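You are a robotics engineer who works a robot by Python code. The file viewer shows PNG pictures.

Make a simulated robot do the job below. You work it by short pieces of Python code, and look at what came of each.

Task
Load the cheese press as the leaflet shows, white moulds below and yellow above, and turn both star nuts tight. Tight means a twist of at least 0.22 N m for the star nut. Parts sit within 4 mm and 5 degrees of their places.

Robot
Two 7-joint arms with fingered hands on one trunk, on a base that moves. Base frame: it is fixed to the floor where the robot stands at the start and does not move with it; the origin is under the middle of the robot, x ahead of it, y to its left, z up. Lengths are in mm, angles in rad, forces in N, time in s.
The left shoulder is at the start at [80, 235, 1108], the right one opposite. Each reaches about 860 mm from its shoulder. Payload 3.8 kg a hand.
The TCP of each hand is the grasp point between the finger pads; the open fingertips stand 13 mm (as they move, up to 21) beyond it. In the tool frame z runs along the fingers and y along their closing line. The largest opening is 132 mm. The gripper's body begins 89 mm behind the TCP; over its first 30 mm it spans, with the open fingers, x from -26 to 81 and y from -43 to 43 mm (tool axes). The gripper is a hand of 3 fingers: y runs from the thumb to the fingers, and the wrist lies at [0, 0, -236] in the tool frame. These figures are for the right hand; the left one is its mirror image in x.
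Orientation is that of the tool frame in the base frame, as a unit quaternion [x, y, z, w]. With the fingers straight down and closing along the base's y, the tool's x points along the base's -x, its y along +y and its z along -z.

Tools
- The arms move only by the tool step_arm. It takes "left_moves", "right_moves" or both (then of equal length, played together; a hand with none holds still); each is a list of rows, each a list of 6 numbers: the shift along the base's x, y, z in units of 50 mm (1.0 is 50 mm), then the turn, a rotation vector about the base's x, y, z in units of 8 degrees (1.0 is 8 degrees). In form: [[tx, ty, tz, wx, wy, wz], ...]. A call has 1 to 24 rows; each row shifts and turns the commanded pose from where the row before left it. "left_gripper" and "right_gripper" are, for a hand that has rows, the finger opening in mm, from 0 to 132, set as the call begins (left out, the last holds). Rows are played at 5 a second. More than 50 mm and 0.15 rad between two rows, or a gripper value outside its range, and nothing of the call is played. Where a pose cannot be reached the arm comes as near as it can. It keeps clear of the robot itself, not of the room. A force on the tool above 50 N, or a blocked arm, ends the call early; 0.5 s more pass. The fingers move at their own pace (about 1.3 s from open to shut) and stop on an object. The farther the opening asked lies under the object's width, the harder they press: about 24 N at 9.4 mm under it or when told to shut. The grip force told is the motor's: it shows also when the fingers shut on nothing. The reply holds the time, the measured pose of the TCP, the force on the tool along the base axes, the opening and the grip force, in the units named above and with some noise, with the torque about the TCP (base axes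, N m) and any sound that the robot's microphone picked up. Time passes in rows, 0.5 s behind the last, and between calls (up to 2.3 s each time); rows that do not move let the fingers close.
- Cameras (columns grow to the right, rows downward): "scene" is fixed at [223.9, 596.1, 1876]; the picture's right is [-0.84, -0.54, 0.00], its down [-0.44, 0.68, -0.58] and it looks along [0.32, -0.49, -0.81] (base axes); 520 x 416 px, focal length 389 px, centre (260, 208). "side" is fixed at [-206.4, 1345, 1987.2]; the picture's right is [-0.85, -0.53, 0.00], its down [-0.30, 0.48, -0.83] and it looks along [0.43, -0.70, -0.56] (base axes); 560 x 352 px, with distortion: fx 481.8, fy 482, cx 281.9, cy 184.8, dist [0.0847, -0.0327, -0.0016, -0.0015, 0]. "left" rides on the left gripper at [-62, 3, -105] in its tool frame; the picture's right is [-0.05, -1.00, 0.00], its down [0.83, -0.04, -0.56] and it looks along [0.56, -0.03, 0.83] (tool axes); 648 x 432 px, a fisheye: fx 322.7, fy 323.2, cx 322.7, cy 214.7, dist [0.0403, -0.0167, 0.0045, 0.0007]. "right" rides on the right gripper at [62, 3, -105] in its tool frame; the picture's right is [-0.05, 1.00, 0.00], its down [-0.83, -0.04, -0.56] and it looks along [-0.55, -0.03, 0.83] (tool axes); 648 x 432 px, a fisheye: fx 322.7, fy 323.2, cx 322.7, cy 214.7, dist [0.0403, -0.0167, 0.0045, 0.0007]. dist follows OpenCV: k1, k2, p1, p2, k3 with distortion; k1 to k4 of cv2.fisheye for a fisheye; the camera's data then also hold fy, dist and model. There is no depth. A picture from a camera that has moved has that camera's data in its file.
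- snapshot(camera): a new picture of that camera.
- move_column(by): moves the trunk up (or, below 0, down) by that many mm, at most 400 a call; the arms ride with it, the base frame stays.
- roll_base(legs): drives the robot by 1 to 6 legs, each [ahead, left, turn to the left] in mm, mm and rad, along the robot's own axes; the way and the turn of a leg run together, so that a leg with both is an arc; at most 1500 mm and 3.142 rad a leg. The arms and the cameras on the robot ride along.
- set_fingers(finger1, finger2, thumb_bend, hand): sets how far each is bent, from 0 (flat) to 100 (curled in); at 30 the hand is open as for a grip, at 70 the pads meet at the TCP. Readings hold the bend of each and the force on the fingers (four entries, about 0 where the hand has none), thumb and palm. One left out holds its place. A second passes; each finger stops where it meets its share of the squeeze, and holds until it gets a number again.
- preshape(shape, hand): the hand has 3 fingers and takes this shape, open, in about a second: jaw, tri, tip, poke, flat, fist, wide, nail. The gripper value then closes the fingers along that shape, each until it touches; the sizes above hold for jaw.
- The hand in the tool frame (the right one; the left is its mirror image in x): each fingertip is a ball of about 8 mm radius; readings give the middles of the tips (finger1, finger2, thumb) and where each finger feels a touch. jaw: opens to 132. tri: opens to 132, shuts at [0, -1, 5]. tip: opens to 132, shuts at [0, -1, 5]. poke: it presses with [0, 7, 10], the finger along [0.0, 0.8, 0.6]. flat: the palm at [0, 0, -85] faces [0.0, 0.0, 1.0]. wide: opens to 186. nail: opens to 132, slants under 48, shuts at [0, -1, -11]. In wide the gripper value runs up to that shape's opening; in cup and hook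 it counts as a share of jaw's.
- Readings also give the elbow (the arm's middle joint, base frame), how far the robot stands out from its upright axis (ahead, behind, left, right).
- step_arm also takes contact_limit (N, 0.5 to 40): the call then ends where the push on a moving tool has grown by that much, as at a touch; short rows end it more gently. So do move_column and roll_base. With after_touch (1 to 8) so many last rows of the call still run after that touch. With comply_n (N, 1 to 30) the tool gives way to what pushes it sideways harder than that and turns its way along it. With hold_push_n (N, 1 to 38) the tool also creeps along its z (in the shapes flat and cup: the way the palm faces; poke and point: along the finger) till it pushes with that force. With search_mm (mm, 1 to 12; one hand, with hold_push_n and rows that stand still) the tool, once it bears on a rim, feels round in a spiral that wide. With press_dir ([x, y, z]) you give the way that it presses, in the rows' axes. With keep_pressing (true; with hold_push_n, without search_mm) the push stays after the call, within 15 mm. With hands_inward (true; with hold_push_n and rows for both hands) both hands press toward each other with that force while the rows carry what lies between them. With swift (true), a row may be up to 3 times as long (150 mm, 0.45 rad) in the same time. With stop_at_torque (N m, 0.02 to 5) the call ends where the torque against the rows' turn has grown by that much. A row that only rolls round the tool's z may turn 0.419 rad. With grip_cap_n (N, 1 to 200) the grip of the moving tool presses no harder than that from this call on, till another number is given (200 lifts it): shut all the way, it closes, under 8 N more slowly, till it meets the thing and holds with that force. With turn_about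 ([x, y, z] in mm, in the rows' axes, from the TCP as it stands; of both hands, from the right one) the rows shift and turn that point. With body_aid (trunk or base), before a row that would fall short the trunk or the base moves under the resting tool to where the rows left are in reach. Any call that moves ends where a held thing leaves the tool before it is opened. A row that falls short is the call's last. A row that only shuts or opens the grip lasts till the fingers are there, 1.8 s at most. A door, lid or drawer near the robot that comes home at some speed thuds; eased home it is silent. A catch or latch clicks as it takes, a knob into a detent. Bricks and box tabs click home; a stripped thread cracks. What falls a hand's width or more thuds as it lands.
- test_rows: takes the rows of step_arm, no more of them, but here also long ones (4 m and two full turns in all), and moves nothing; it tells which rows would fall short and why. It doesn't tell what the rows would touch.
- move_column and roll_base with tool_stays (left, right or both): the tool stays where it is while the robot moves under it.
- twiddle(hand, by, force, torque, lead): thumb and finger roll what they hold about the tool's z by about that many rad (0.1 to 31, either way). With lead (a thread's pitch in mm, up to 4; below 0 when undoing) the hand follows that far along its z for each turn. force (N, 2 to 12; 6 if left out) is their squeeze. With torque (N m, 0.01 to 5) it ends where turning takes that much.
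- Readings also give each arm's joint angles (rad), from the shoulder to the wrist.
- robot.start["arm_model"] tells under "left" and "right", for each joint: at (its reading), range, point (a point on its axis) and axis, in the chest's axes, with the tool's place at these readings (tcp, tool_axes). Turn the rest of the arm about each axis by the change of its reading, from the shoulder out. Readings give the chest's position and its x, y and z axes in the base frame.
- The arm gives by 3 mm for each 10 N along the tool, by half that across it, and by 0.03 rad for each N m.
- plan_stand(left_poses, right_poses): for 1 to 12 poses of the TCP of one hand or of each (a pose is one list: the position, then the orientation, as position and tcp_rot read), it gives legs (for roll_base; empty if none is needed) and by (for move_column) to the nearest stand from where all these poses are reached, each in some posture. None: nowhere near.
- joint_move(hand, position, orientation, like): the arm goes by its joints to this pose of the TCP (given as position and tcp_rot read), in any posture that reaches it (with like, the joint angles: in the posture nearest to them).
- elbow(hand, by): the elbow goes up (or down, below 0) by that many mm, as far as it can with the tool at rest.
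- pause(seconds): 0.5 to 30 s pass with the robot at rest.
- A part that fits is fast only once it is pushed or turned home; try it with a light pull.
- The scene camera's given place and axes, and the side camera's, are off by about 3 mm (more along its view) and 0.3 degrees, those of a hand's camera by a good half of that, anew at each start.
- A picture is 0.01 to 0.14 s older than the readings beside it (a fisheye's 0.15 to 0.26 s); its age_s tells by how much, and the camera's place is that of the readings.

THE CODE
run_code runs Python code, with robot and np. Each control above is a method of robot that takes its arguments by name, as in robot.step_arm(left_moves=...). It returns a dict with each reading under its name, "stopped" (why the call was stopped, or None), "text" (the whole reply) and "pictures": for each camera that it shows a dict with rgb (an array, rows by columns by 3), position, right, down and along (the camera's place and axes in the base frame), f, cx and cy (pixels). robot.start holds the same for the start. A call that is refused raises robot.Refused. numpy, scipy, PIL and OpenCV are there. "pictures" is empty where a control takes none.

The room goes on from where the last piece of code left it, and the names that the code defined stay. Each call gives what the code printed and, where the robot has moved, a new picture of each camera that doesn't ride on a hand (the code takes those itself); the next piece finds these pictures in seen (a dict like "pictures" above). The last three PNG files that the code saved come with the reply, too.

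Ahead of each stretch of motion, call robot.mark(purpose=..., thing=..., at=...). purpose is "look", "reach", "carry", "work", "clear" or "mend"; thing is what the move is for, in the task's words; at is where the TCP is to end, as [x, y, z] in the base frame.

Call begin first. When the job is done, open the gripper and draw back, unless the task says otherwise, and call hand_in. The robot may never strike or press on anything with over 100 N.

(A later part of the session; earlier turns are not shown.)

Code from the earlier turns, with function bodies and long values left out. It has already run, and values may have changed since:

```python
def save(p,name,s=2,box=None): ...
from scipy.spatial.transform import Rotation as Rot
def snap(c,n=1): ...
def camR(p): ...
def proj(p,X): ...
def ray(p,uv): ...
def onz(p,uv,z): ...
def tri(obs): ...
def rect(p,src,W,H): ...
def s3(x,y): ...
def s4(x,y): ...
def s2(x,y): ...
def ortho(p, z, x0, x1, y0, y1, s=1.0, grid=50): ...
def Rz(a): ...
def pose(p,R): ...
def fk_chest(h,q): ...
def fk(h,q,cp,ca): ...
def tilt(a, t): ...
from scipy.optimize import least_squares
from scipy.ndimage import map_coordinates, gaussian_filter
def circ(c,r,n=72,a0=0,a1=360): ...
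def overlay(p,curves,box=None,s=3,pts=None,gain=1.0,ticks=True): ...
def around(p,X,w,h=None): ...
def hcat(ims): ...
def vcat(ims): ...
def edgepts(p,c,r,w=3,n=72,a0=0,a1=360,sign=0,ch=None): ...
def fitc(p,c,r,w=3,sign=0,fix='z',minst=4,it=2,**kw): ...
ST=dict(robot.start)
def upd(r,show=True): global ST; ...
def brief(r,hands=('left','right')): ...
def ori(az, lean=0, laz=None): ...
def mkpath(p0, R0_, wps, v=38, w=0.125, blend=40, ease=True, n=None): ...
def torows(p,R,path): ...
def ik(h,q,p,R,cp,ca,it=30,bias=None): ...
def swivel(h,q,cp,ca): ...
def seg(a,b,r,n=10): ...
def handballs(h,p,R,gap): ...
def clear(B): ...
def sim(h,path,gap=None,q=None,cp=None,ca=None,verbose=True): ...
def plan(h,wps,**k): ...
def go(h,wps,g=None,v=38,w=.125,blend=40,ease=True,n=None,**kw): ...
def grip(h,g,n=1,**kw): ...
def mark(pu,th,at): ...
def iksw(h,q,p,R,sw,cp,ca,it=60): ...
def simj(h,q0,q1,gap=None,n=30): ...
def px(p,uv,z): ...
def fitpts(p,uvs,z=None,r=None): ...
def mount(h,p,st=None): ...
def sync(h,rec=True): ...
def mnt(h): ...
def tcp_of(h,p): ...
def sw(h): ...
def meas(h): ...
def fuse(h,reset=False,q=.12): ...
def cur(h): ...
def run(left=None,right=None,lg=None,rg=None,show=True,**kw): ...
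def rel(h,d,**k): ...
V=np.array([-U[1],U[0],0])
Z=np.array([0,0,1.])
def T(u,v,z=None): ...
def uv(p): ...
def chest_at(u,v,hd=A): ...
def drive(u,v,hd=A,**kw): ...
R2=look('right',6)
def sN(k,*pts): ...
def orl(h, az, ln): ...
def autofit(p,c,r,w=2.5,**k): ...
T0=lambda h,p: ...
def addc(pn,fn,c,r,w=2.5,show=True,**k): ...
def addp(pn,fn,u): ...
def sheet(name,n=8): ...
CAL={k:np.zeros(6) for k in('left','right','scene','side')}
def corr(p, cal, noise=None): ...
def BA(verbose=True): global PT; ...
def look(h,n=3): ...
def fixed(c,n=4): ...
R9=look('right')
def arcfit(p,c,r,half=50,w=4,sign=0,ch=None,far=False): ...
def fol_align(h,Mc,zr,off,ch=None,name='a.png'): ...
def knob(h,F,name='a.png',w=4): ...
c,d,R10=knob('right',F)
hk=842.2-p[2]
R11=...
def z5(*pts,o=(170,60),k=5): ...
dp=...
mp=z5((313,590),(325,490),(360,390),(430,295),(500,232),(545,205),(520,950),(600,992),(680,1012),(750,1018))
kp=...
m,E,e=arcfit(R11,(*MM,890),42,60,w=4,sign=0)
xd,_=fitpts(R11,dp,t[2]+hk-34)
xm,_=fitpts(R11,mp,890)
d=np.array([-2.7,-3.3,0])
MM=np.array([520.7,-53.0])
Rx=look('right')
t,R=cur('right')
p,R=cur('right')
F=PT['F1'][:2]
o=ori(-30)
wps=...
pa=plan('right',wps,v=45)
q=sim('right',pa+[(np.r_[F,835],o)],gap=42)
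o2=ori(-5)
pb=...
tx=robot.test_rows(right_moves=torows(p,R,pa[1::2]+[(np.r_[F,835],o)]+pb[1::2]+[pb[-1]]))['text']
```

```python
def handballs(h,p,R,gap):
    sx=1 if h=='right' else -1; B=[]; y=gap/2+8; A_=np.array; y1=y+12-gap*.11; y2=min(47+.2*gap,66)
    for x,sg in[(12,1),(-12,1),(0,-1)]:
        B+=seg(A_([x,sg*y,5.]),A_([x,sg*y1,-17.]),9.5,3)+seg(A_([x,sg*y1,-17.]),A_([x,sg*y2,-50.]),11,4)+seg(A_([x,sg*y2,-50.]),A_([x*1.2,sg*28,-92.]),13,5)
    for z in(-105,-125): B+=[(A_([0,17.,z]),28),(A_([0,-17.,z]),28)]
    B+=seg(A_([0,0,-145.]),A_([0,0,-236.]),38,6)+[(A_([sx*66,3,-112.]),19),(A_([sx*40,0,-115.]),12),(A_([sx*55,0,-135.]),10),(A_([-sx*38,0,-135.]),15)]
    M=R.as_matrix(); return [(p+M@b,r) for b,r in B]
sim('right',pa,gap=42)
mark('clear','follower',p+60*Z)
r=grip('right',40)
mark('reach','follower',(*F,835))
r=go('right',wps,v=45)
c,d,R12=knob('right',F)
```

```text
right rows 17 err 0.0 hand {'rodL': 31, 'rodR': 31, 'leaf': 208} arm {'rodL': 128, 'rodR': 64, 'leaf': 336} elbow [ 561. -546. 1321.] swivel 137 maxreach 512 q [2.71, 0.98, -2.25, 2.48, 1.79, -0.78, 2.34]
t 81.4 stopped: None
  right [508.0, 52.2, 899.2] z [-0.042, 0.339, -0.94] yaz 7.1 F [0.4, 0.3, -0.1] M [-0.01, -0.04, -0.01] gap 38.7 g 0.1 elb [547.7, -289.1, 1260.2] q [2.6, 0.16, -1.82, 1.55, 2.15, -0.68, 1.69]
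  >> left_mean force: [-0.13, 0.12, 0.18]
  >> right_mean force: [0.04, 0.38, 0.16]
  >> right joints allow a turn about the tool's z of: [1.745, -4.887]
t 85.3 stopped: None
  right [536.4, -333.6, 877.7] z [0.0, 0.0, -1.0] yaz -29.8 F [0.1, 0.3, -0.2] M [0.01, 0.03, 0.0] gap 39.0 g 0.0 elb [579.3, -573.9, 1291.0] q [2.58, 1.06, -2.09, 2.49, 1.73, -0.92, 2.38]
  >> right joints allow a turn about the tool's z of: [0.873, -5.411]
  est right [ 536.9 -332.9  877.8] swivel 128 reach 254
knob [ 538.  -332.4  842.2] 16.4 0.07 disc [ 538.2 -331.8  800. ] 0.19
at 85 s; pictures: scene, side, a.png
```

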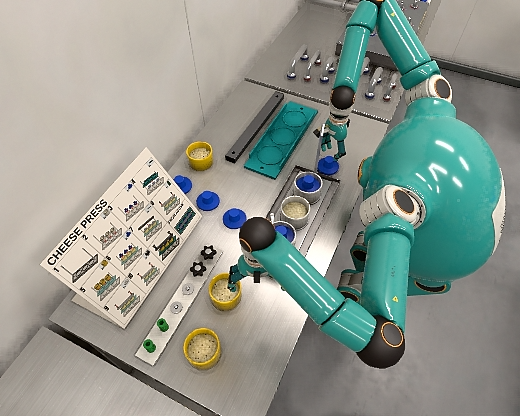

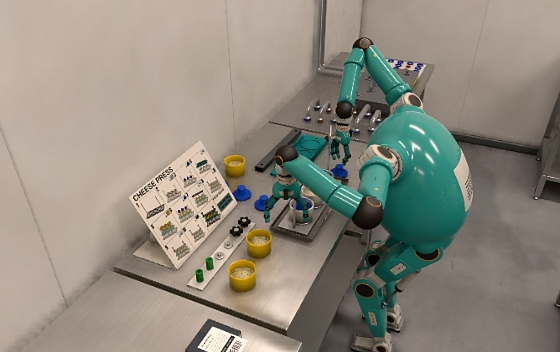

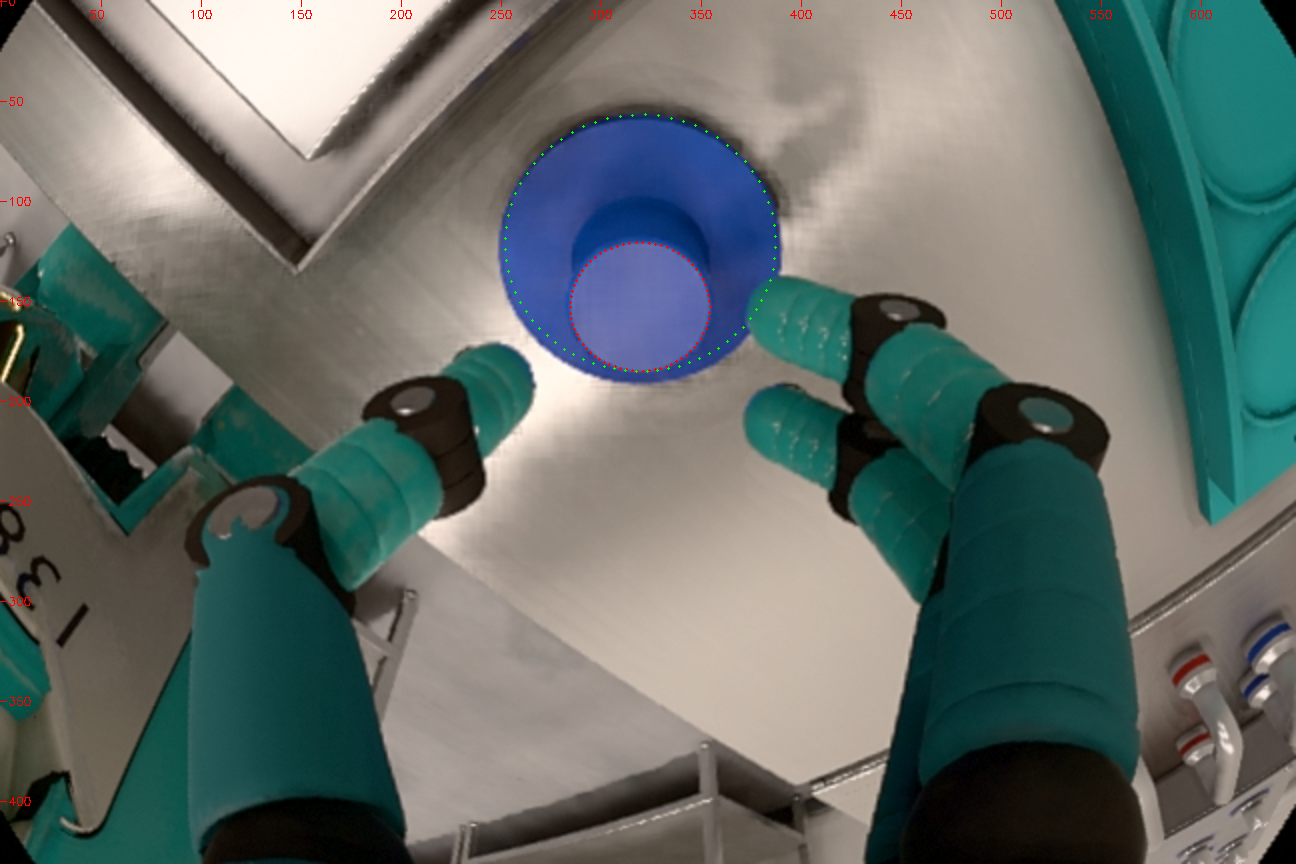

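```python
def hold_follower(h,F,name='b.png'):
    P_=look(h,2); p,R=cur(h); hk=842.2-p[2]
    c,r_,E,e=fitc(P_,(*F,842.2),17,w=6,minst=2,it=3); off=np.r_[c[:2]-p[:2],0]; print('in hand',c,round(r_,1),round(e,2),off,hk); return off,hk
F=c[:2]; tg=np.r_[F,834.5]+1.0*o.apply([0,1,0])
r=go('right',[(tg,o)],v=18,g=50,show=False)
r=grip('right',0,n=3,grip_cap_n=12); fuse('right')
off,hk=hold_follower('right',F); p,R=cur('right')
off=(o2*o.inv()).apply(off); tg=np.r_[MM,0]-off
wps=[(p+60*Z,o),(T(560,-425,950),o),(T(650,-360,975),o),(T(640,-180,980),o2),(tg+965*Z,o2),(tg+934*Z,o2)]
pa=plan('right',wps,v=45); sim('right',pa+[(tg+899*Z,o2)])
if 22<ST['right_finger_gap']<34:
    mark('carry','follower',tg+899*Z)
    r=go('right',wps,v=45)
    d,R13=fol_align('right',MM,890,off,ch=[1,0,0])
```

```text
t 88.5 stopped: None
  right [537.8, -333.1, 833.7] z [0.0, 0.0, -1.0] yaz -29.8 F [0.1, 0.4, 0.0] M [-0.01, 0.0, 0.04] gap 24.1 g 12.0 elb [600.5, -548.4, 1266.0] q [2.47, 0.98, -2.15, 2.48, 1.54, -0.86, 2.5]
  >> left_mean force: [-0.05, 0.08, 0.15]
  >> right_mean force: [0.04, 0.08, -0.09]
  >> right_touch: [[8.9, 16.0, 6.4], [-7.7, 15.8, 5.5], [1.7, -14.1, 3.4]]
  >> right joints allow a turn about the tool's z of: [0.524, -5.411]
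in hand [ 539.8 -335.2  842.2] 16.6 0.07 [ 1.7 -2.2  0. ] 8.581959324396166
right rows 17 err 0.0 hand {'rodL': 93, 'rodR': 32, 'leaf': 254} arm {'rodL': 144, 'rodR': 62, 'leaf': 349} elbow [ 558. -314. 1274.] swivel 135 maxreach 499 q [2.61, 0.25, -1.8, 1.66, 2.17, -1.03, 1.9]
t 92.3 stopped: None
  right [517.7, -52.9, 932.5] z [-0.003, 0.0, -1.0] yaz -5.1 F [0.6, -0.9, -1.2] M [0.0, 0.05, -0.02] gap 23.8 g 11.6 elb [562.6, -324.9, 1280.3] q [2.6, 0.29, -1.71, 1.64, 2.16, -1.14, 1.9]
  >> right_touch: [[9.1, 16.3, 5.4], [-8.5, 15.5, 5.0], [0.6, -14.8, 3.7]]
  >> right joints allow a turn about the tool's z of: [1.396, -5.061]
  est right [518.2 -51.9 933.7] swivel 131 reach 466
disc [520.5 -51.9 899.1] 0.18 mould [520.4 -53.4 890. ] 0.11 corr [-0.1 -1.6]
at 92 s; pictures: scene, side, a.png
```

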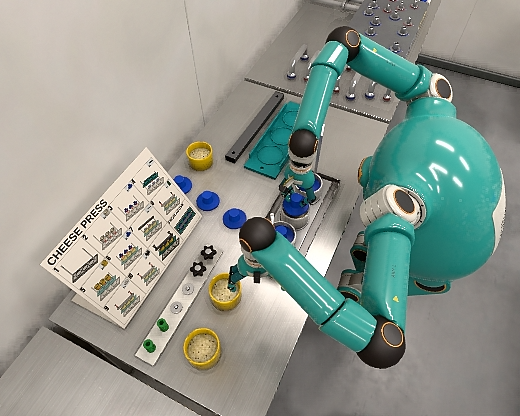

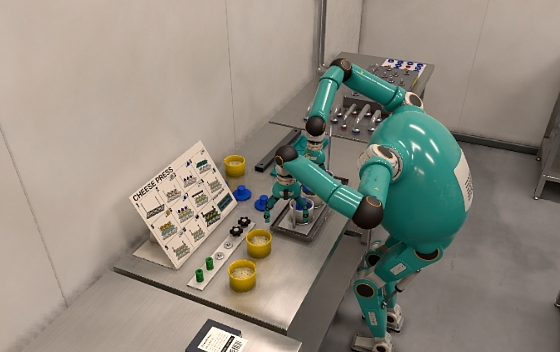

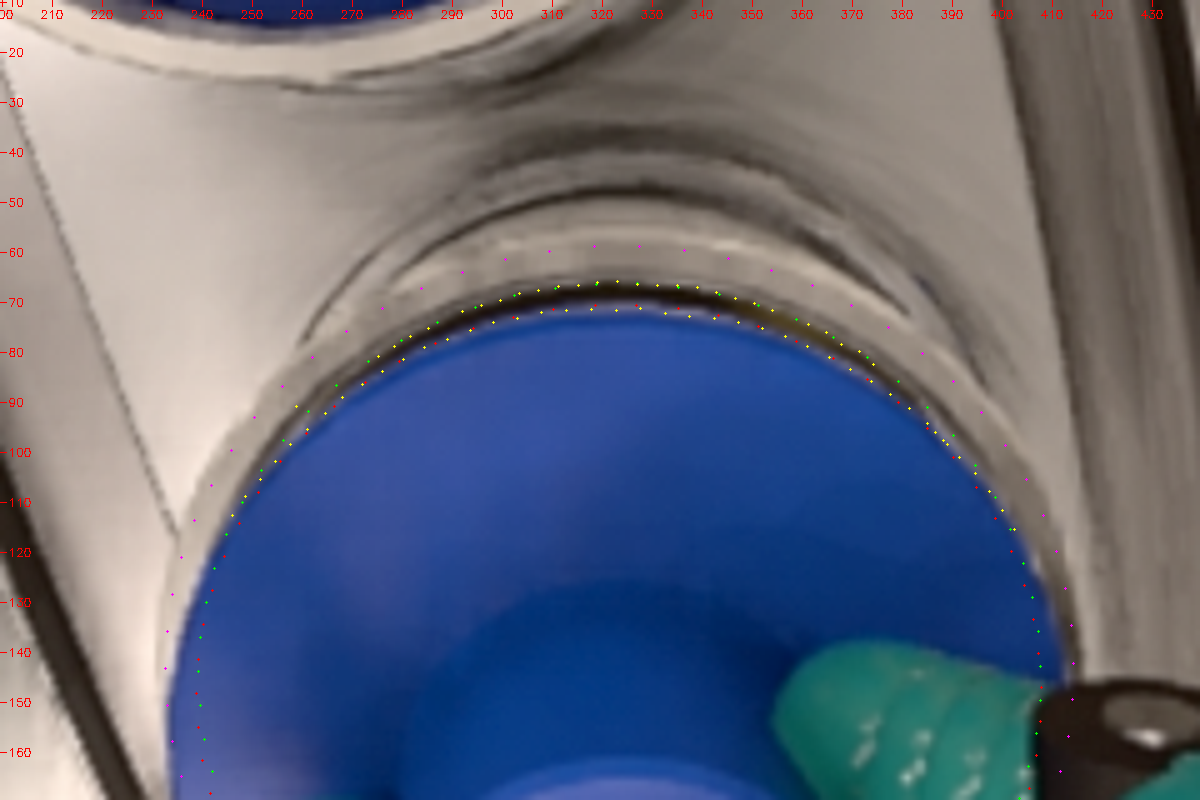

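```python
p,R=cur('right'); d=np.array([-.1,-1.2,0])
r=go('right',[(p+d-4*Z,R),(p+d-43*Z,R)],v=6,ease=False,blend=1,contact_limit=2.5)
cR=lambda p: corr(p.get('raw',p),CAL['right'])
pc=(PT['pL']+PT['pR'])/2; ax=PT['pL']-PT['pR']; ax/=np.linalg.norm(ax); ay=np.array([ax[1],-ax[0],0]); print(pc,uv(pc),np.degrees(np.arctan2(ay[1],ay[0])))
def line(a,b,n=40): return np.linspace(a,b,n)
def plate_model(pc,ax,ay,L=204,W=65,fl=160,fh=25,ft=5,th=8.6):
    up=np.cross(ay,ax); Q=lambda a,b,c=0: pc+a*ax+b*ay+c*up
    return [np.vstack([line(Q(-L,-W),Q(L,-W)),line(Q(-L,W),Q(L,W)),line(Q(L,-W),Q(L,W),20),line(Q(-L,-W),Q(-L,W),20)]),
            np.vstack([line(Q(-fl,s*w,fh),Q(fl,s*w,fh)) for s in(-1,1) for w in(W,W-ft)]),
            np.vstack([circ(Q(s*180,0),6.2,12) for s in(-1,1)]+[circ(Q(s*110,0,2),48,36) for s in(-1,0,1)])]
Mo=plate_model(pc,ax,ay)
save(vcat([overlay(cR(R2),Mo,(175,120,425,215),6,gain=1.3),hcat([overlay(R9,Mo,(440,100,620,350),3,gain=1.3),overlay(R10,Mo,(540,0,648,240),3,gain=1.3),overlay(R12,Mo,(510,0,648,280),2.7,gain=1.3)])]),'a.png',1)
```

```text
t 94.7 stopped: stopped in row 8 (right hand): the force on the tool changed by as much as was asked; the commanded pose now lies on the row's line, as far along as the tool got
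  right [518.3, -53.7, 897.2] z [-0.003, 0.003, -1.0] yaz -5.1 F [-0.1, 0.1, -0.7] M [0.04, -0.03, -0.02] gap 24.7 g 11.1 elb [570.6, -320.2, 1264.2] q [2.55, 0.26, -1.75, 1.66, 2.1, -1.07, 1.94]
  >> right_touch: [[10.0, 16.5, 5.9], [-8.4, 15.2, 5.3], [1.3, -15.9, 4.1]]
  >> right joints allow a turn about the tool's z of: [1.571, -5.061]
  >> stopped in row 8 (right hand): the force on the tool changed by as much as was asked; the commanded pose now lies on the row's line, as far along as the tool got
  est right [519.1 -53.7 896.6] swivel 130 reach 462
[ 752.9 -368.7  808.6] [ 702.4 -457.7] 6.08499396402774
at 95 s; pictures: scene, side, a.png
```

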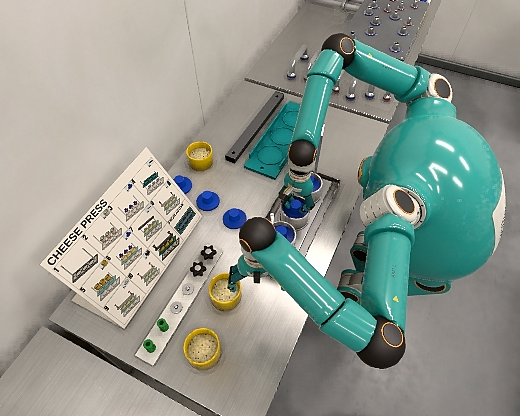

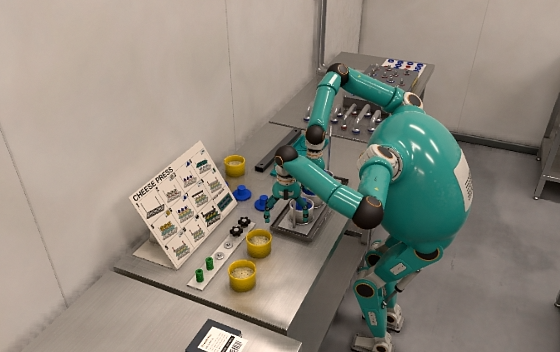

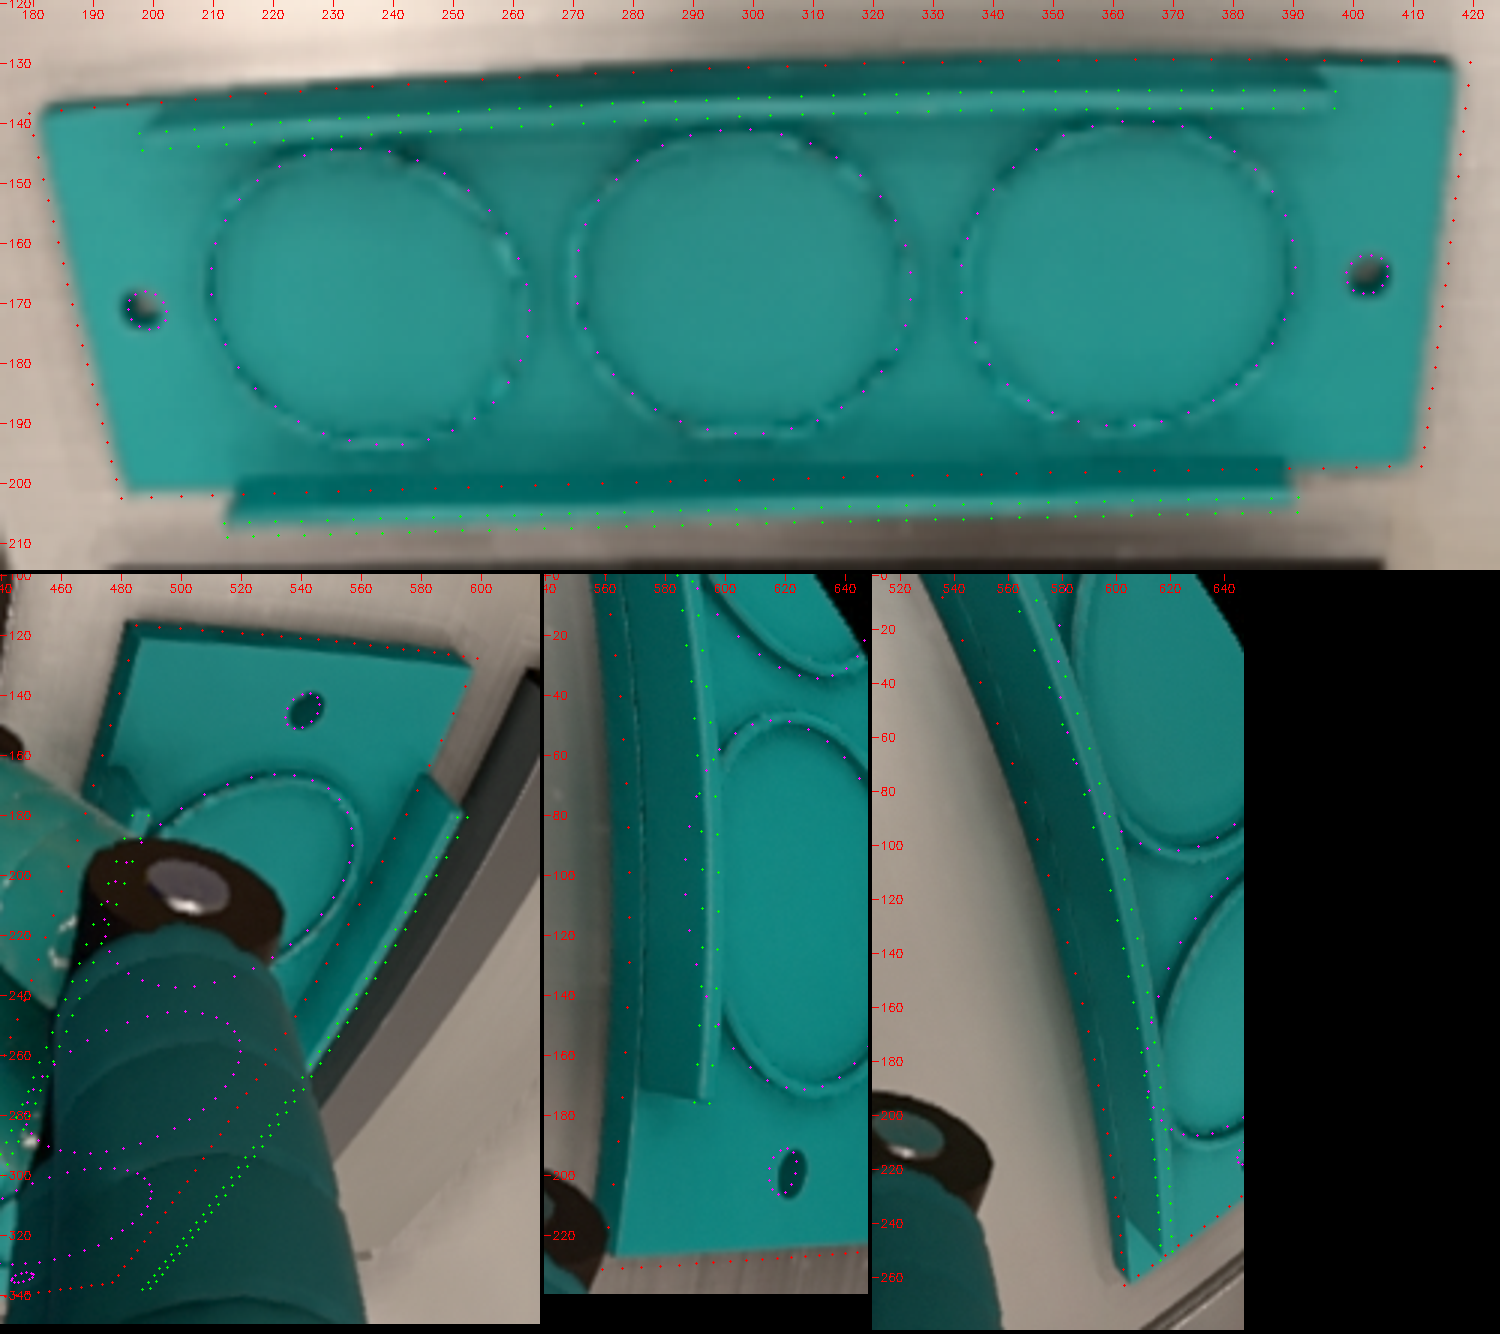

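```python
p,R=cur('right'); azp=6.1; o=ori(azp)
mark('clear','follower',p+50*Z)
r=grip('right',39)
r=rel('right',(0,0,50),v=25,show=False)
wps=[(T(620,-170,975),ori(0)),(T(700,-380,950),o),((*pc[:2],900),o),((*pc[:2],862),o)]
pa=plan('right',wps,v=45); sim('right',pa,gap=132)
mark('reach','plate',(*pc[:2],823))
r=go('right',wps,v=45,g=132)
R14=look('right',4)
pc=np.r_[pc[:2],810]
Mo=plate_model(pc,ax,ay,L=200,W=62,fl=158,fh=22.5)
save(overlay(R14,Mo,s=2.4,gain=1.2),'a.png',1)
```

```text
t 96.0 stopped: None
  right [518.3, -53.8, 897.4] z [-0.003, 0.0, -1.0] yaz -5.1 F [0.4, -0.5, -0.3] M [-0.04, 0.02, -0.02] gap 40.8 g 0.0 elb [570.6, -320.2, 1264.2] q [2.55, 0.26, -1.75, 1.66, 2.1, -1.08, 1.94]
  >> left_mean force: [-0.15, -0.04, 0.0]
  >> right_mean force: [0.06, -0.04, 0.17]
  >> right joints allow a turn about the tool's z of: [1.571, -5.061]
right rows 12 err 0.0 hand {'rodL': 109, 'rodR': 65, 'leaf': 225} arm {'rodL': 177, 'rodR': 100, 'leaf': 353} elbow [ 604. -604. 1207.] swivel 118 maxreach 493 q [2.21, 1.12, -1.89, 1.76, 1.85, -1.17, 1.0]
t 99.8 stopped: None
  right [753.1, -369.1, 859.6] z [0.002, -0.004, -1.0] yaz 5.8 F [0.1, -0.1, 0.3] M [0.01, -0.02, 0.0] gap 131.6 g 0.1 elb [605.6, -606.2, 1206.1] q [2.23, 1.12, -1.9, 1.76, 1.86, -1.17, 1.01]
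  >> right joints allow a turn about the tool's z of: [2.269, -4.014]
  est right [ 752.9 -368.7  861.2] swivel 118 reach 440
at 100 s; pictures: scene, side, a.png
```

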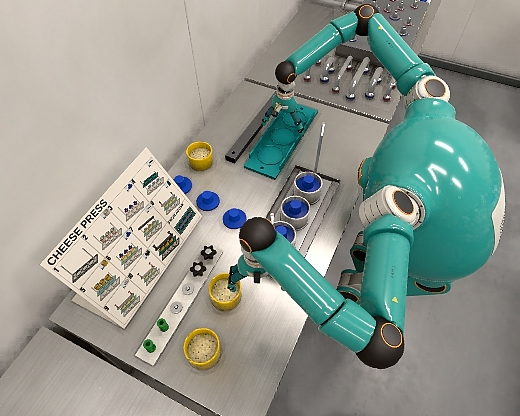

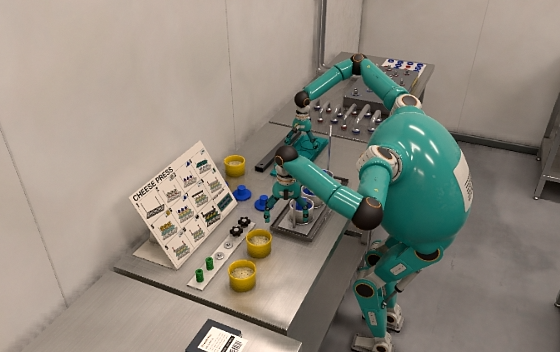

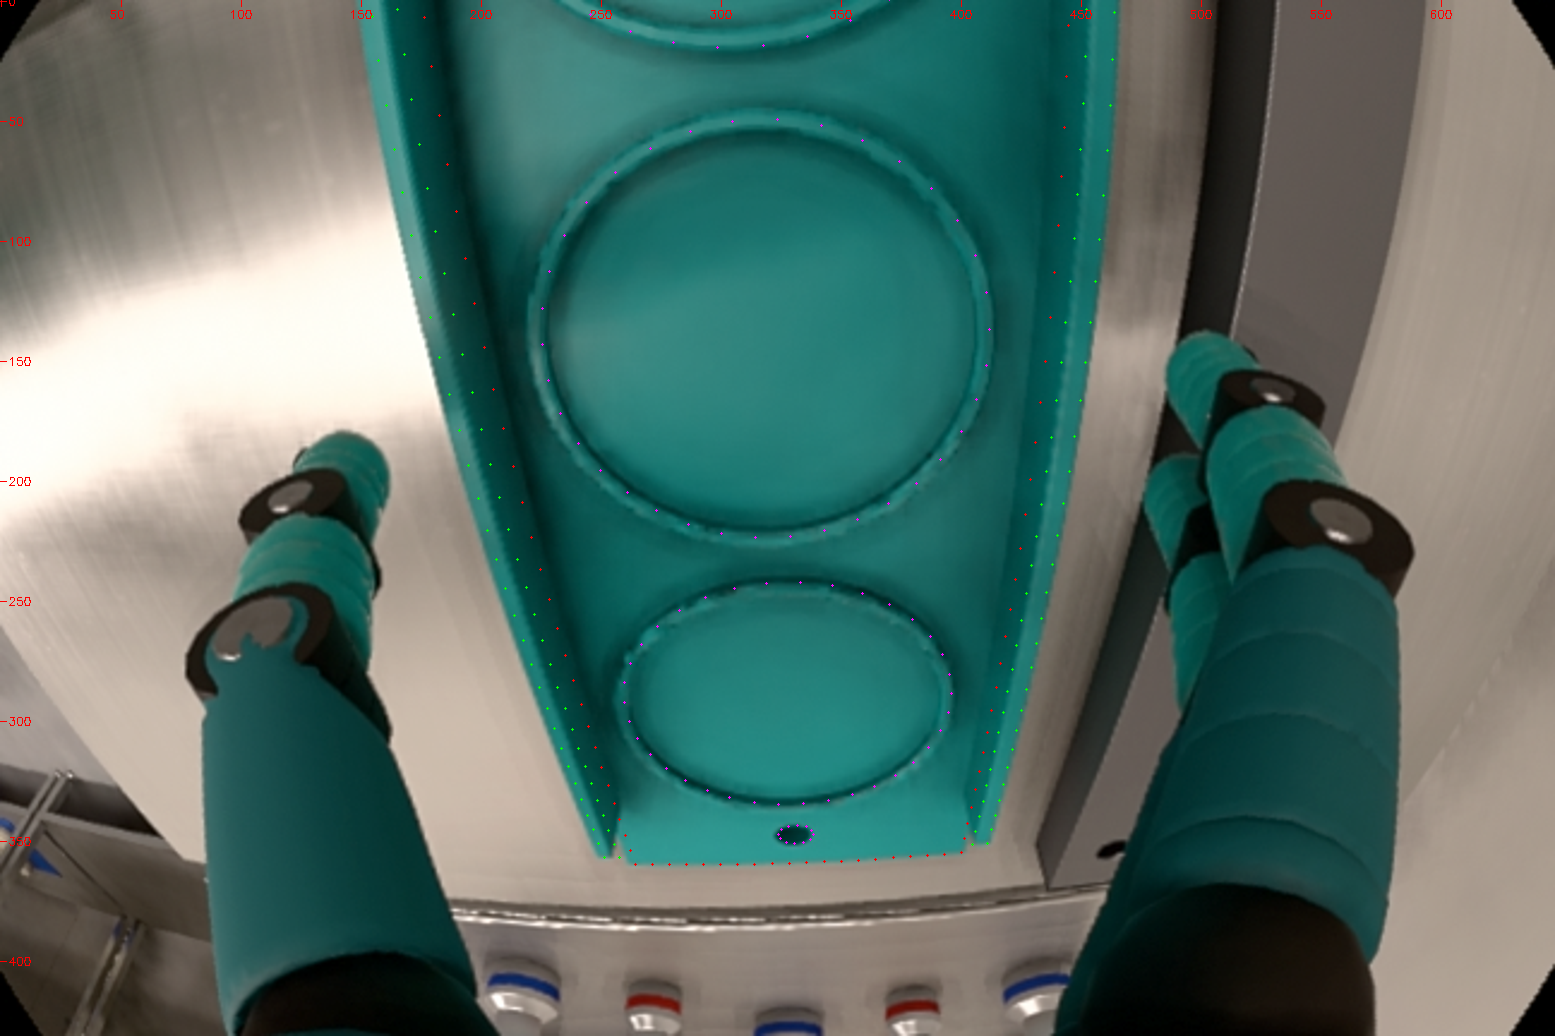

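```python
def lineedge(p,a,b,out,n=30,w=4,sign=0,ch=None):
    C=np.linspace(a,b,n); uv_=proj(p,C); tg=proj(p,C+(b-a)*1e-3)-uv_; tg/=np.linalg.norm(tg,axis=1)[:,None]
    nr=np.stack([tg[:,1],-tg[:,0]],1); nr*=np.sign(np.sum(nr*(proj(p,C+out*.5)-uv_),1))[:,None]
    I=p.get('flt',p['rgb'].astype(float)); I=(I@np.array(ch,float))[...,None] if ch is not None else I
    ts=np.arange(-w-1,w+1.01,.1); o=[];H,W=I.shape[:2]
    for q,nn in zip(uv_,nr):
        pp=q+ts[:,None]*nn
        if pp.min()<1 or pp[:,0].max()>W-2 or pp[:,1].max()>H-2: continue
        x0,y0=np.maximum(np.floor(pp.min(0)).astype(int)-4,0); x1,y1=np.ceil(pp.max(0)).astype(int)+5
        pr=np.stack([map_coordinates(I[y0:y1,x0:x1,k],[pp[:,1]-y0,pp[:,0]-x0],order=3,mode='nearest') for k in range(I.shape[2])],1)
        g=pr[10:]-pr[:-10]; g=np.linalg.norm(g,axis=1) if sign==0 else sign*g.mean(1); k=np.argmax(g)
        if 0<k<len(g)-1 and g[k]>3: o.append(q+ts[5:-5][k]*nn)
    return np.array(o)
for s in(-1,1):
    E=lineedge(R14,pc-150*ax+s*62.5*ay+22.5*Z,pc+60*ax+s*62.5*ay+22.5*Z,s*ay,sign=1,ch=[1,0,0]); Q=onz(R14,E,832.5)-pc
    k=np.polyfit(Q@ax,Q@ay,1); print(s,np.round(k,4).tolist(),np.std(Q@ay-np.polyval(k,Q@ax)))
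hc,hr,E,e=fitc(R14,pc-180*ax,6.2,w=2,sign=1); print('hole',(hc-pc)@ax,(hc-pc)@ay,hr)
mark('reach','plate',(*pc[:2],823))
tg=np.r_[pc[:2],823]
r=go('right',[(tg,o)],v=6,ease=False,contact_limit=4)
if not r['stopped']:
    r=grip('right',0,n=3,grip_cap_n=22); fuse('right'); print(ST['right_fingertips'],ST['right_finger forces'])
R15=look('right',4); save(overlay(R15,Mo,s=2.4,gain=1.2),'a.png',1)
```

```text
-1 [-0.0, -64.4298] 0.10492035538094974
1 [0.0009, 63.0129] 0.13468448025515753
hole -180.838826059573 -1.0500155406486296 6.405568567349782
t 101.8 stopped: None
  right [752.8, -368.0, 822.8] z [0.0, -0.006, -1.0] yaz 6.2 F [-1.4, 0.4, 0.8] M [0.0, 0.1, -0.02] gap 131.4 g 0.1 elb [614.2, -595.4, 1191.9] q [2.13, 1.08, -1.91, 1.74, 1.8, -1.09, 1.02]
  >> right_touch: [-, -, [0.9, -66.3, -10.4]]
  >> right joints allow a turn about the tool's z of: [2.269, -4.014]
  est right [ 753.1 -368.3  822.9] swivel 119 reach 445
t 103.0 stopped: None
  right [752.3, -368.0, 822.3] z [0.004, -0.004, -1.0] yaz 6.2 F [-1.9, -0.2, 1.2] M [0.0, -0.06, -0.03] gap 124.8 g 21.9 elb [614.2, -595.4, 1191.9] q [2.13, 1.08, -1.91, 1.74, 1.79, -1.09, 1.03]
  >> left_mean force: [-0.07, 0.04, 0.03]
  >> right_mean force: [-1.41, -0.17, 2.01]
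  >> right_touch: [[10.9, 63.0, -2.8], [-10.4, 63.4, -1.3], [0.1, -65.1, -10.9]]
  >> right joints allow a turn about the tool's z of: [2.269, -4.014]
[[11.7, 68.4, 6.2], [-11.8, 67.5, 5.0], [-0.4, -71.6, 3.5]] [12.2, 12.2, 0.0, 0.0, 27.5, 0.1]
at 103 s; pictures: scene, side, a.png
```

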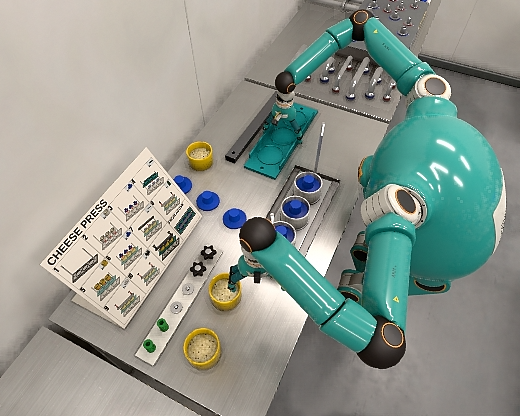

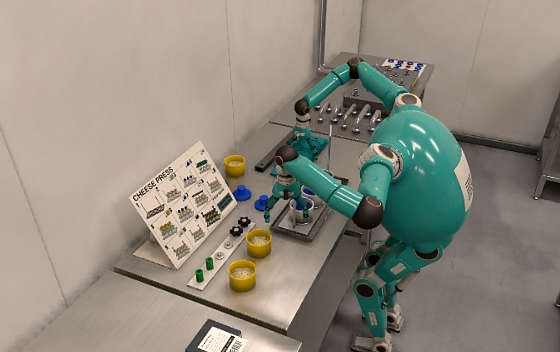

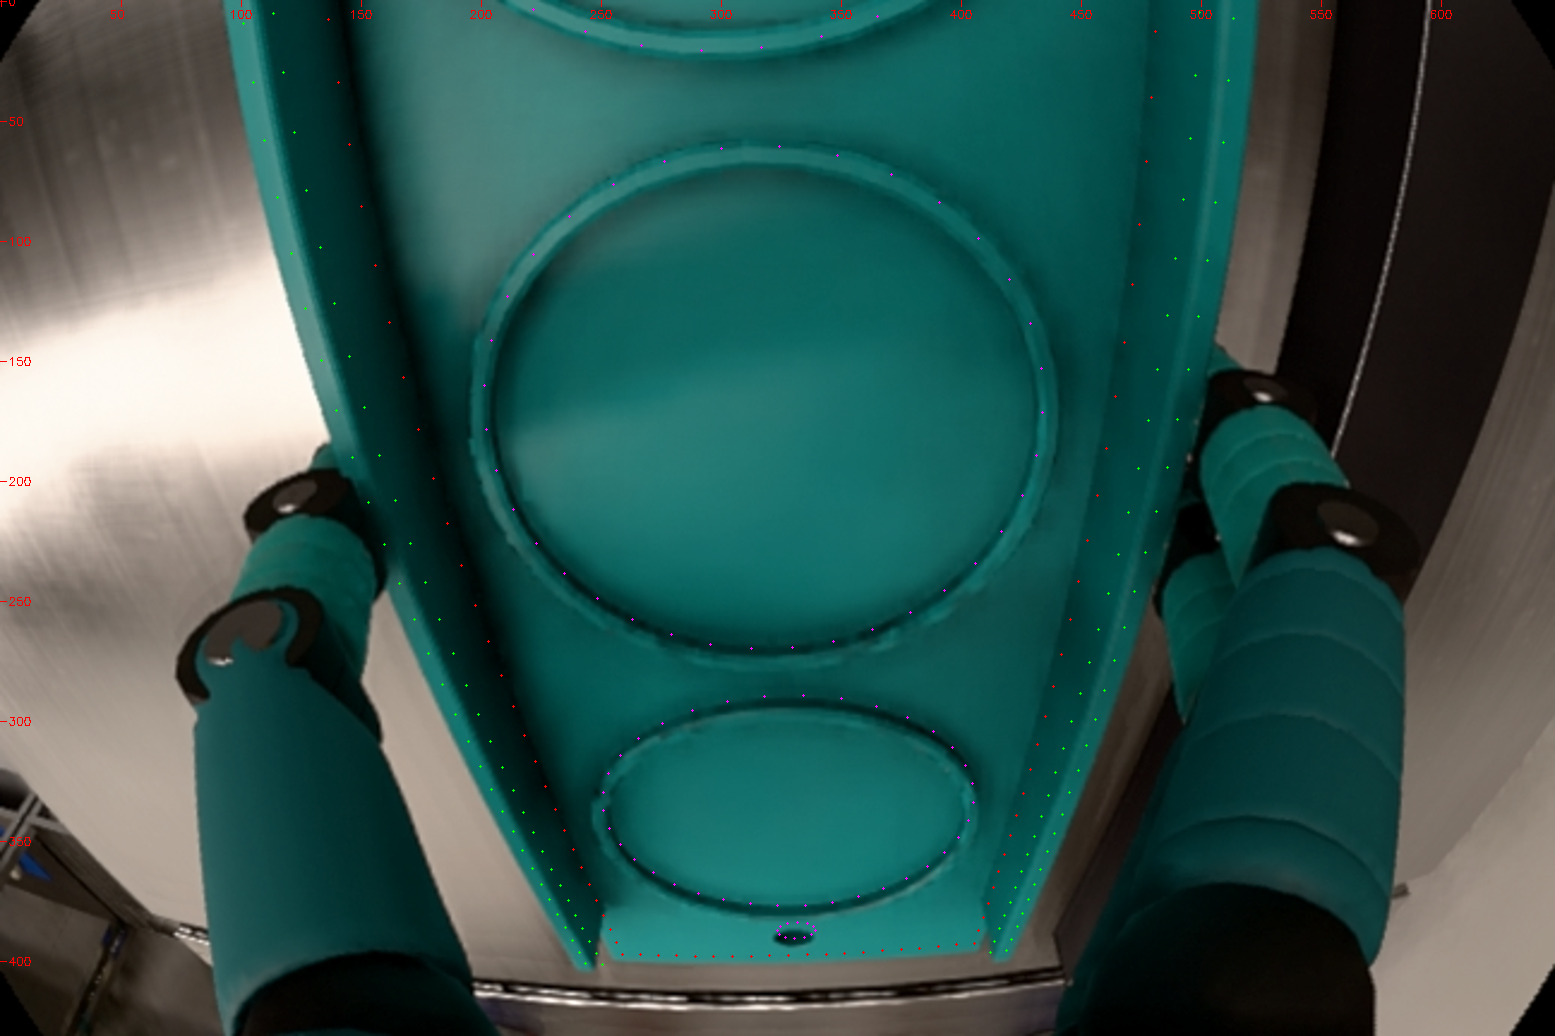

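```python
def plate_fit(p,c0,yaw0,pitch0=0,roll0=0,W=63.8,fh=22.5,verbose=True,fixW=True):
    # x: centre(3), yaw, pitch (left end up +), roll (far side up +), W
    def frame(x):
        R=Rz(x[3])*Rot.from_euler('x',x[4],degrees=True)*Rot.from_euler('y',-x[5],degrees=True); M=R.as_matrix(); return x[:3],M[:,1],M[:,0],M[:,2]
    x=np.r_[c0,yaw0,pitch0,roll0,W]
    for it,w in enumerate((7,3,2)):
        c,a,b,n=frame(x); D=[]
        for s in(-1,1):
            E=np.vstack([lineedge(p,c-150*a+s*x[6]*b+fh*n,c-35*a+s*x[6]*b+fh*n,s*b,25,w=w,sign=1,ch=[1,-.3,0]),lineedge(p,c+28*a+s*x[6]*b+fh*n,c+62*a+s*x[6]*b+fh*n,s*b,12,w=w,sign=1,ch=[1,-.3,0])]); D.append(('f',s,E))
        D.append(('e',0,lineedge(p,c-200*a-55*b,c-200*a+55*b,-a,20,w=w,sign=1,ch=[1,-.3,0])))
        hc,hr,E,e=fitc(p,c-180*a,6.3,w=min(w,4),sign=1,ch=[0,1,1]); hu=proj(p,hc)[0]
        def res(x):
            c,a,b,n=frame(x); r=[]
            for k,s,E in D:
                P0,dr=(c+s*x[6]*b+fh*n,a) if k=='f' else (c-200*a,b)
                nn=np.cross(P0-p['position'],dr); nn/=np.linalg.norm(nn); r+=list(ray(p,E)@nn*322)
            r+=list((proj(p,c-180*a)[0]-hu)*4)
            r+=[(x[6]-W)*(20 if fixW else .01),(x[:3]-c0)@a*.3,(x[5]-roll0)*.05]
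            return np.array(r)
        o_=least_squares(res,x,loss='soft_l1',f_scale=.3); x=o_.x
    c,a,b,n=frame(x)
    if verbose: print('plate',x.round(2).tolist(),'res %.2f'%np.median(np.abs(o_.fun)),'holeR',c-180*a,'holeL',c+180*a)
    return x,frame(x),hu
x14,fr,hu=plate_fit(R14,pc+[0,-.5,0],6.1)
x15,fr,hu=plate_fit(R15,pc+[0,-.5,1.5],6.1)
mark('carry','plate',(*T(511.2,-114.4),930))
r=rel('right',(0,0,40),v=12); print(ST['right_fingertips'],ST['right_finger forces'])
R16=look('right',4); t,R=cur('right')
x16,fr,hu=plate_fit(R16,t+[0,0,-12],6.1)
save(overlay(R16,plate_model(fr[0],fr[1],fr[2],L=200,W=63.8,fl=158,fh=22.5),s=2.4,gain=1.2),'a.png',1)
```

```text
plate [752.34, -370.02, 809.8, 6.05, 0.01, 0.04, 63.8] res 0.10 holeR [ 771.3 -549.   809.8] holeL [ 733.4 -191.   809.8]
plate [753.44, -372.06, 811.93, 5.75, 0.17, 0.26, 63.8] res 0.10 holeR [ 771.5 -551.2  811.4] holeL [ 735.4 -193.   812.5]
t 104.4 stopped: None
  right [753.9, -368.2, 863.1] z [0.004, -0.004, -1.0] yaz 6.2 F [-0.1, -1.2, -5.6] M [0.04, -0.03, -0.03] gap 124.4 g 21.8 elb [603.3, -604.3, 1211.0] q [2.21, 1.12, -1.9, 1.76, 1.86, -1.16, 1.0]
  >> right_touch: [[12.0, 63.5, -2.7], [-11.1, 63.2, -1.2], [0.0, -65.4, -10.5]]
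  >> right joints allow a turn about the tool's z of: [2.269, -4.014]
  est right [ 753.2 -368.3  863. ] swivel 118 reach 441
[[12.3, 69.2, 5.3], [-12.1, 69.1, 5.0], [-0.4, -71.6, 3.5]] [13.1, 13.2, 0.0, 0.0, 27.0, 0.0]
plate [753.55, -370.68, 851.97, 5.94, 0.02, 0.22, 63.8] res 0.14 holeR [ 772.2 -549.7  851.9] holeL [ 734.9 -191.6  852. ]
at 104 s; pictures: scene, side, a.png
```

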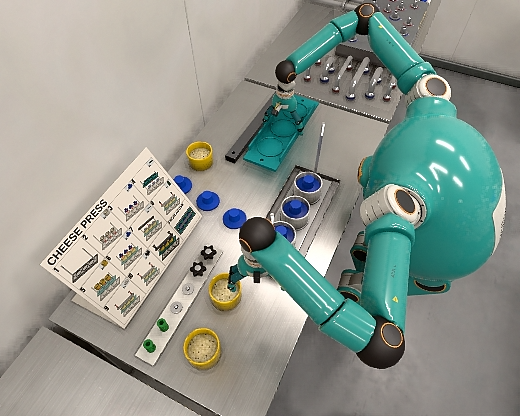

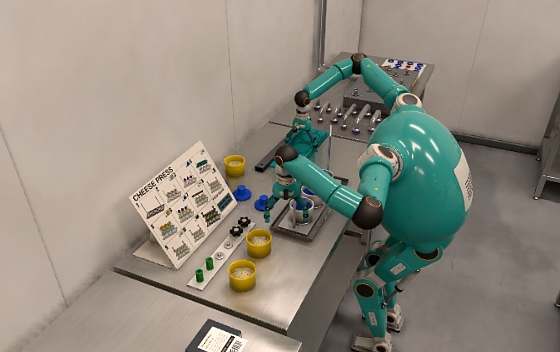

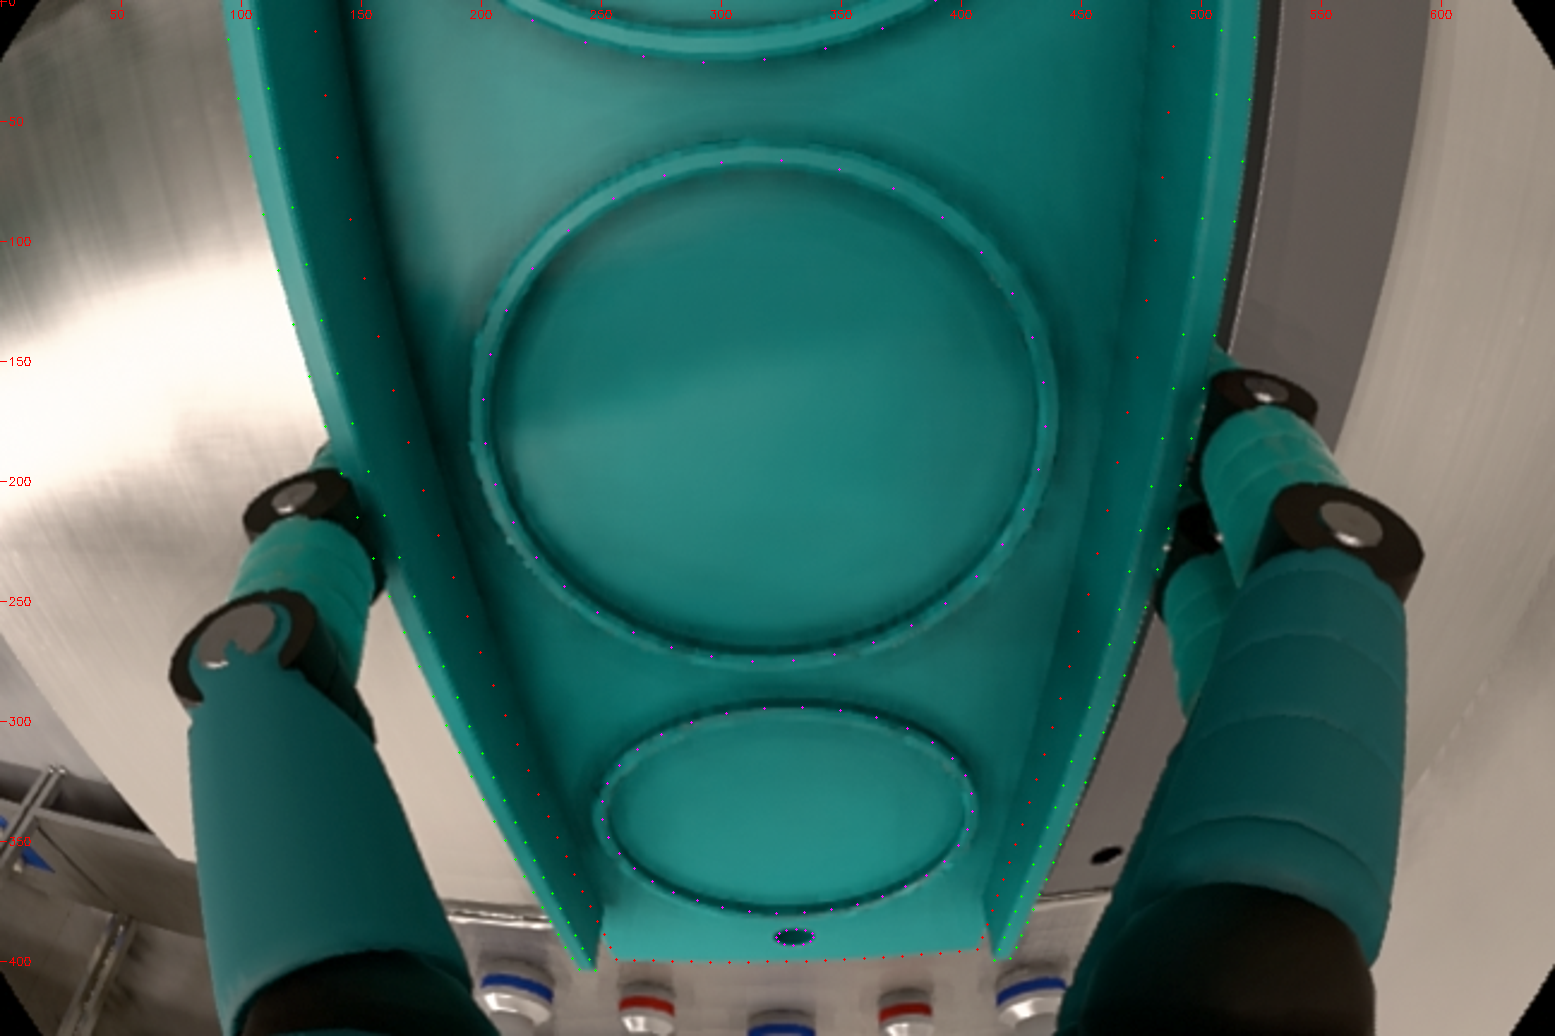

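```python
def ridgepts(p,c,r,w=5,n=72,a0=0,a1=360,sg=1,ch=[0,1,1],hw=1.5):
    C=circ(c,r,n,a0,a1); I=p['flt']@np.array(ch,float); H,W=I.shape; out=[]
    rs=np.arange(-w,w+.01,.1)
    for q in C:
        d=(q-c)/r; pp=proj(p,q+rs[:,None]*d)
        if pp.min()<1 or pp[:,0].max()>W-2 or pp[:,1].max()>H-2: continue
        pr=map_coordinates(I,[pp[:,1],pp[:,0]],order=1); k=int(hw*10); k2=k+8
        sc_=[pr[i-k+4:i+k-3].mean()-.5*(pr[i-k2-3:i-k2+4].mean()+pr[i+k2-3:i+k2+4].mean()) for i in range(k2+3,len(rs)-k2-4)]
        i=int(np.argmax(sg*np.array(sc_)))+k2+3; out.append(pp[i])
    return np.array(out)
def ringfit(p,c,r=48.5,w=6,**k):
    c=np.array(c,float)
    for i in range(2):
        E=ridgepts(p,c,r,w=w,**k); Q=onz(p,E,c[2])
        o_=least_squares(lambda x:np.hypot(Q[:,0]-x[0],Q[:,1]-x[1])-x[2],[c[0],c[1],r],loss='cauchy',f_scale=.2); c[:2]=o_.x[:2]; r=o_.x[2]
    return c,r,E,np.median(np.abs(o_.fun))
ims=[]
for nm,P_,z0 in [('R14',R14,812),('R15',R15,812),('R16',R16,852.1)]:
    for dz in (0,2):
        c,r_,E,e=ringfit(P_,(752.6,-369,z0+dz)); c2,r2,E2,e2=ringfit(P_,c-110*ax); print(nm,dz,c,round(r_,2),round(e,2),'|',c2,round(r2,2),round(e2,2),'sp %.1f'%np.linalg.norm(c-c2),'tcp',P_['tcp'][0])
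    ims.append(overlay(P_,[circ(c,r_),circ(c2,r2)],(190,30,450,400),2,np.vstack([E,E2]),gain=1.3))
save(hcat(ims),'a.png',1)
print(ringfit(cR(R2),np.r_[pc[:2],813])[:2],ringfit(cR(R2),np.r_[pc[:2],813]+110*ax)[:2],ringfit(cR(R2),np.r_[pc[:2],813]-110*ax)[:2])
```

```text
R14 0 [ 751.8 -369.2  812. ] 48.32 0.17 | [ 763.5 -481.4  812. ] 48.32 0.34 sp 112.8 tcp [ 752.9 -368.7  861.2]
R14 2 [ 751.8 -368.4  814. ] 47.7 0.18 | [ 763.4 -479.3  814. ] 47.71 0.33 sp 111.5 tcp [ 752.9 -368.7  861.2]
R15 0 [ 753.  -371.4  812. ] 49.45 0.14 | [ 764.5 -480.5  812. ] 44.76 0.52 sp 109.7 tcp [ 752.8 -368.   822.9]
R15 2 [ 753.  -370.4  814. ] 48.59 0.11 | [ 763.9 -482.8  814. ] 48.87 0.35 sp 113.0 tcp [ 752.8 -368.   822.9]
R16 0 [ 753.3 -371.8  852.1] 49.56 0.16 | [ 764.9 -485.7  852.1] 49.45 0.27 sp 114.4 tcp [ 753.2 -368.3  863. ]
R16 2 [ 753.3 -370.7  854.1] 48.72 0.15 | [ 764.6 -482.7  854.1] 48.64 0.26 sp 112.5 tcp [ 753.2 -368.3  863. ]
(array([ 754.3, -369.2,  813. ]), np.float64(47.899017731099185)) (array([ 742. , -258.1,  813. ]), np.float64(47.89077451884632)) (array([ 764.9, -480.1,  813. ]), np.float64(47.591098771374774))
at 104 s; pictures: a.png
```

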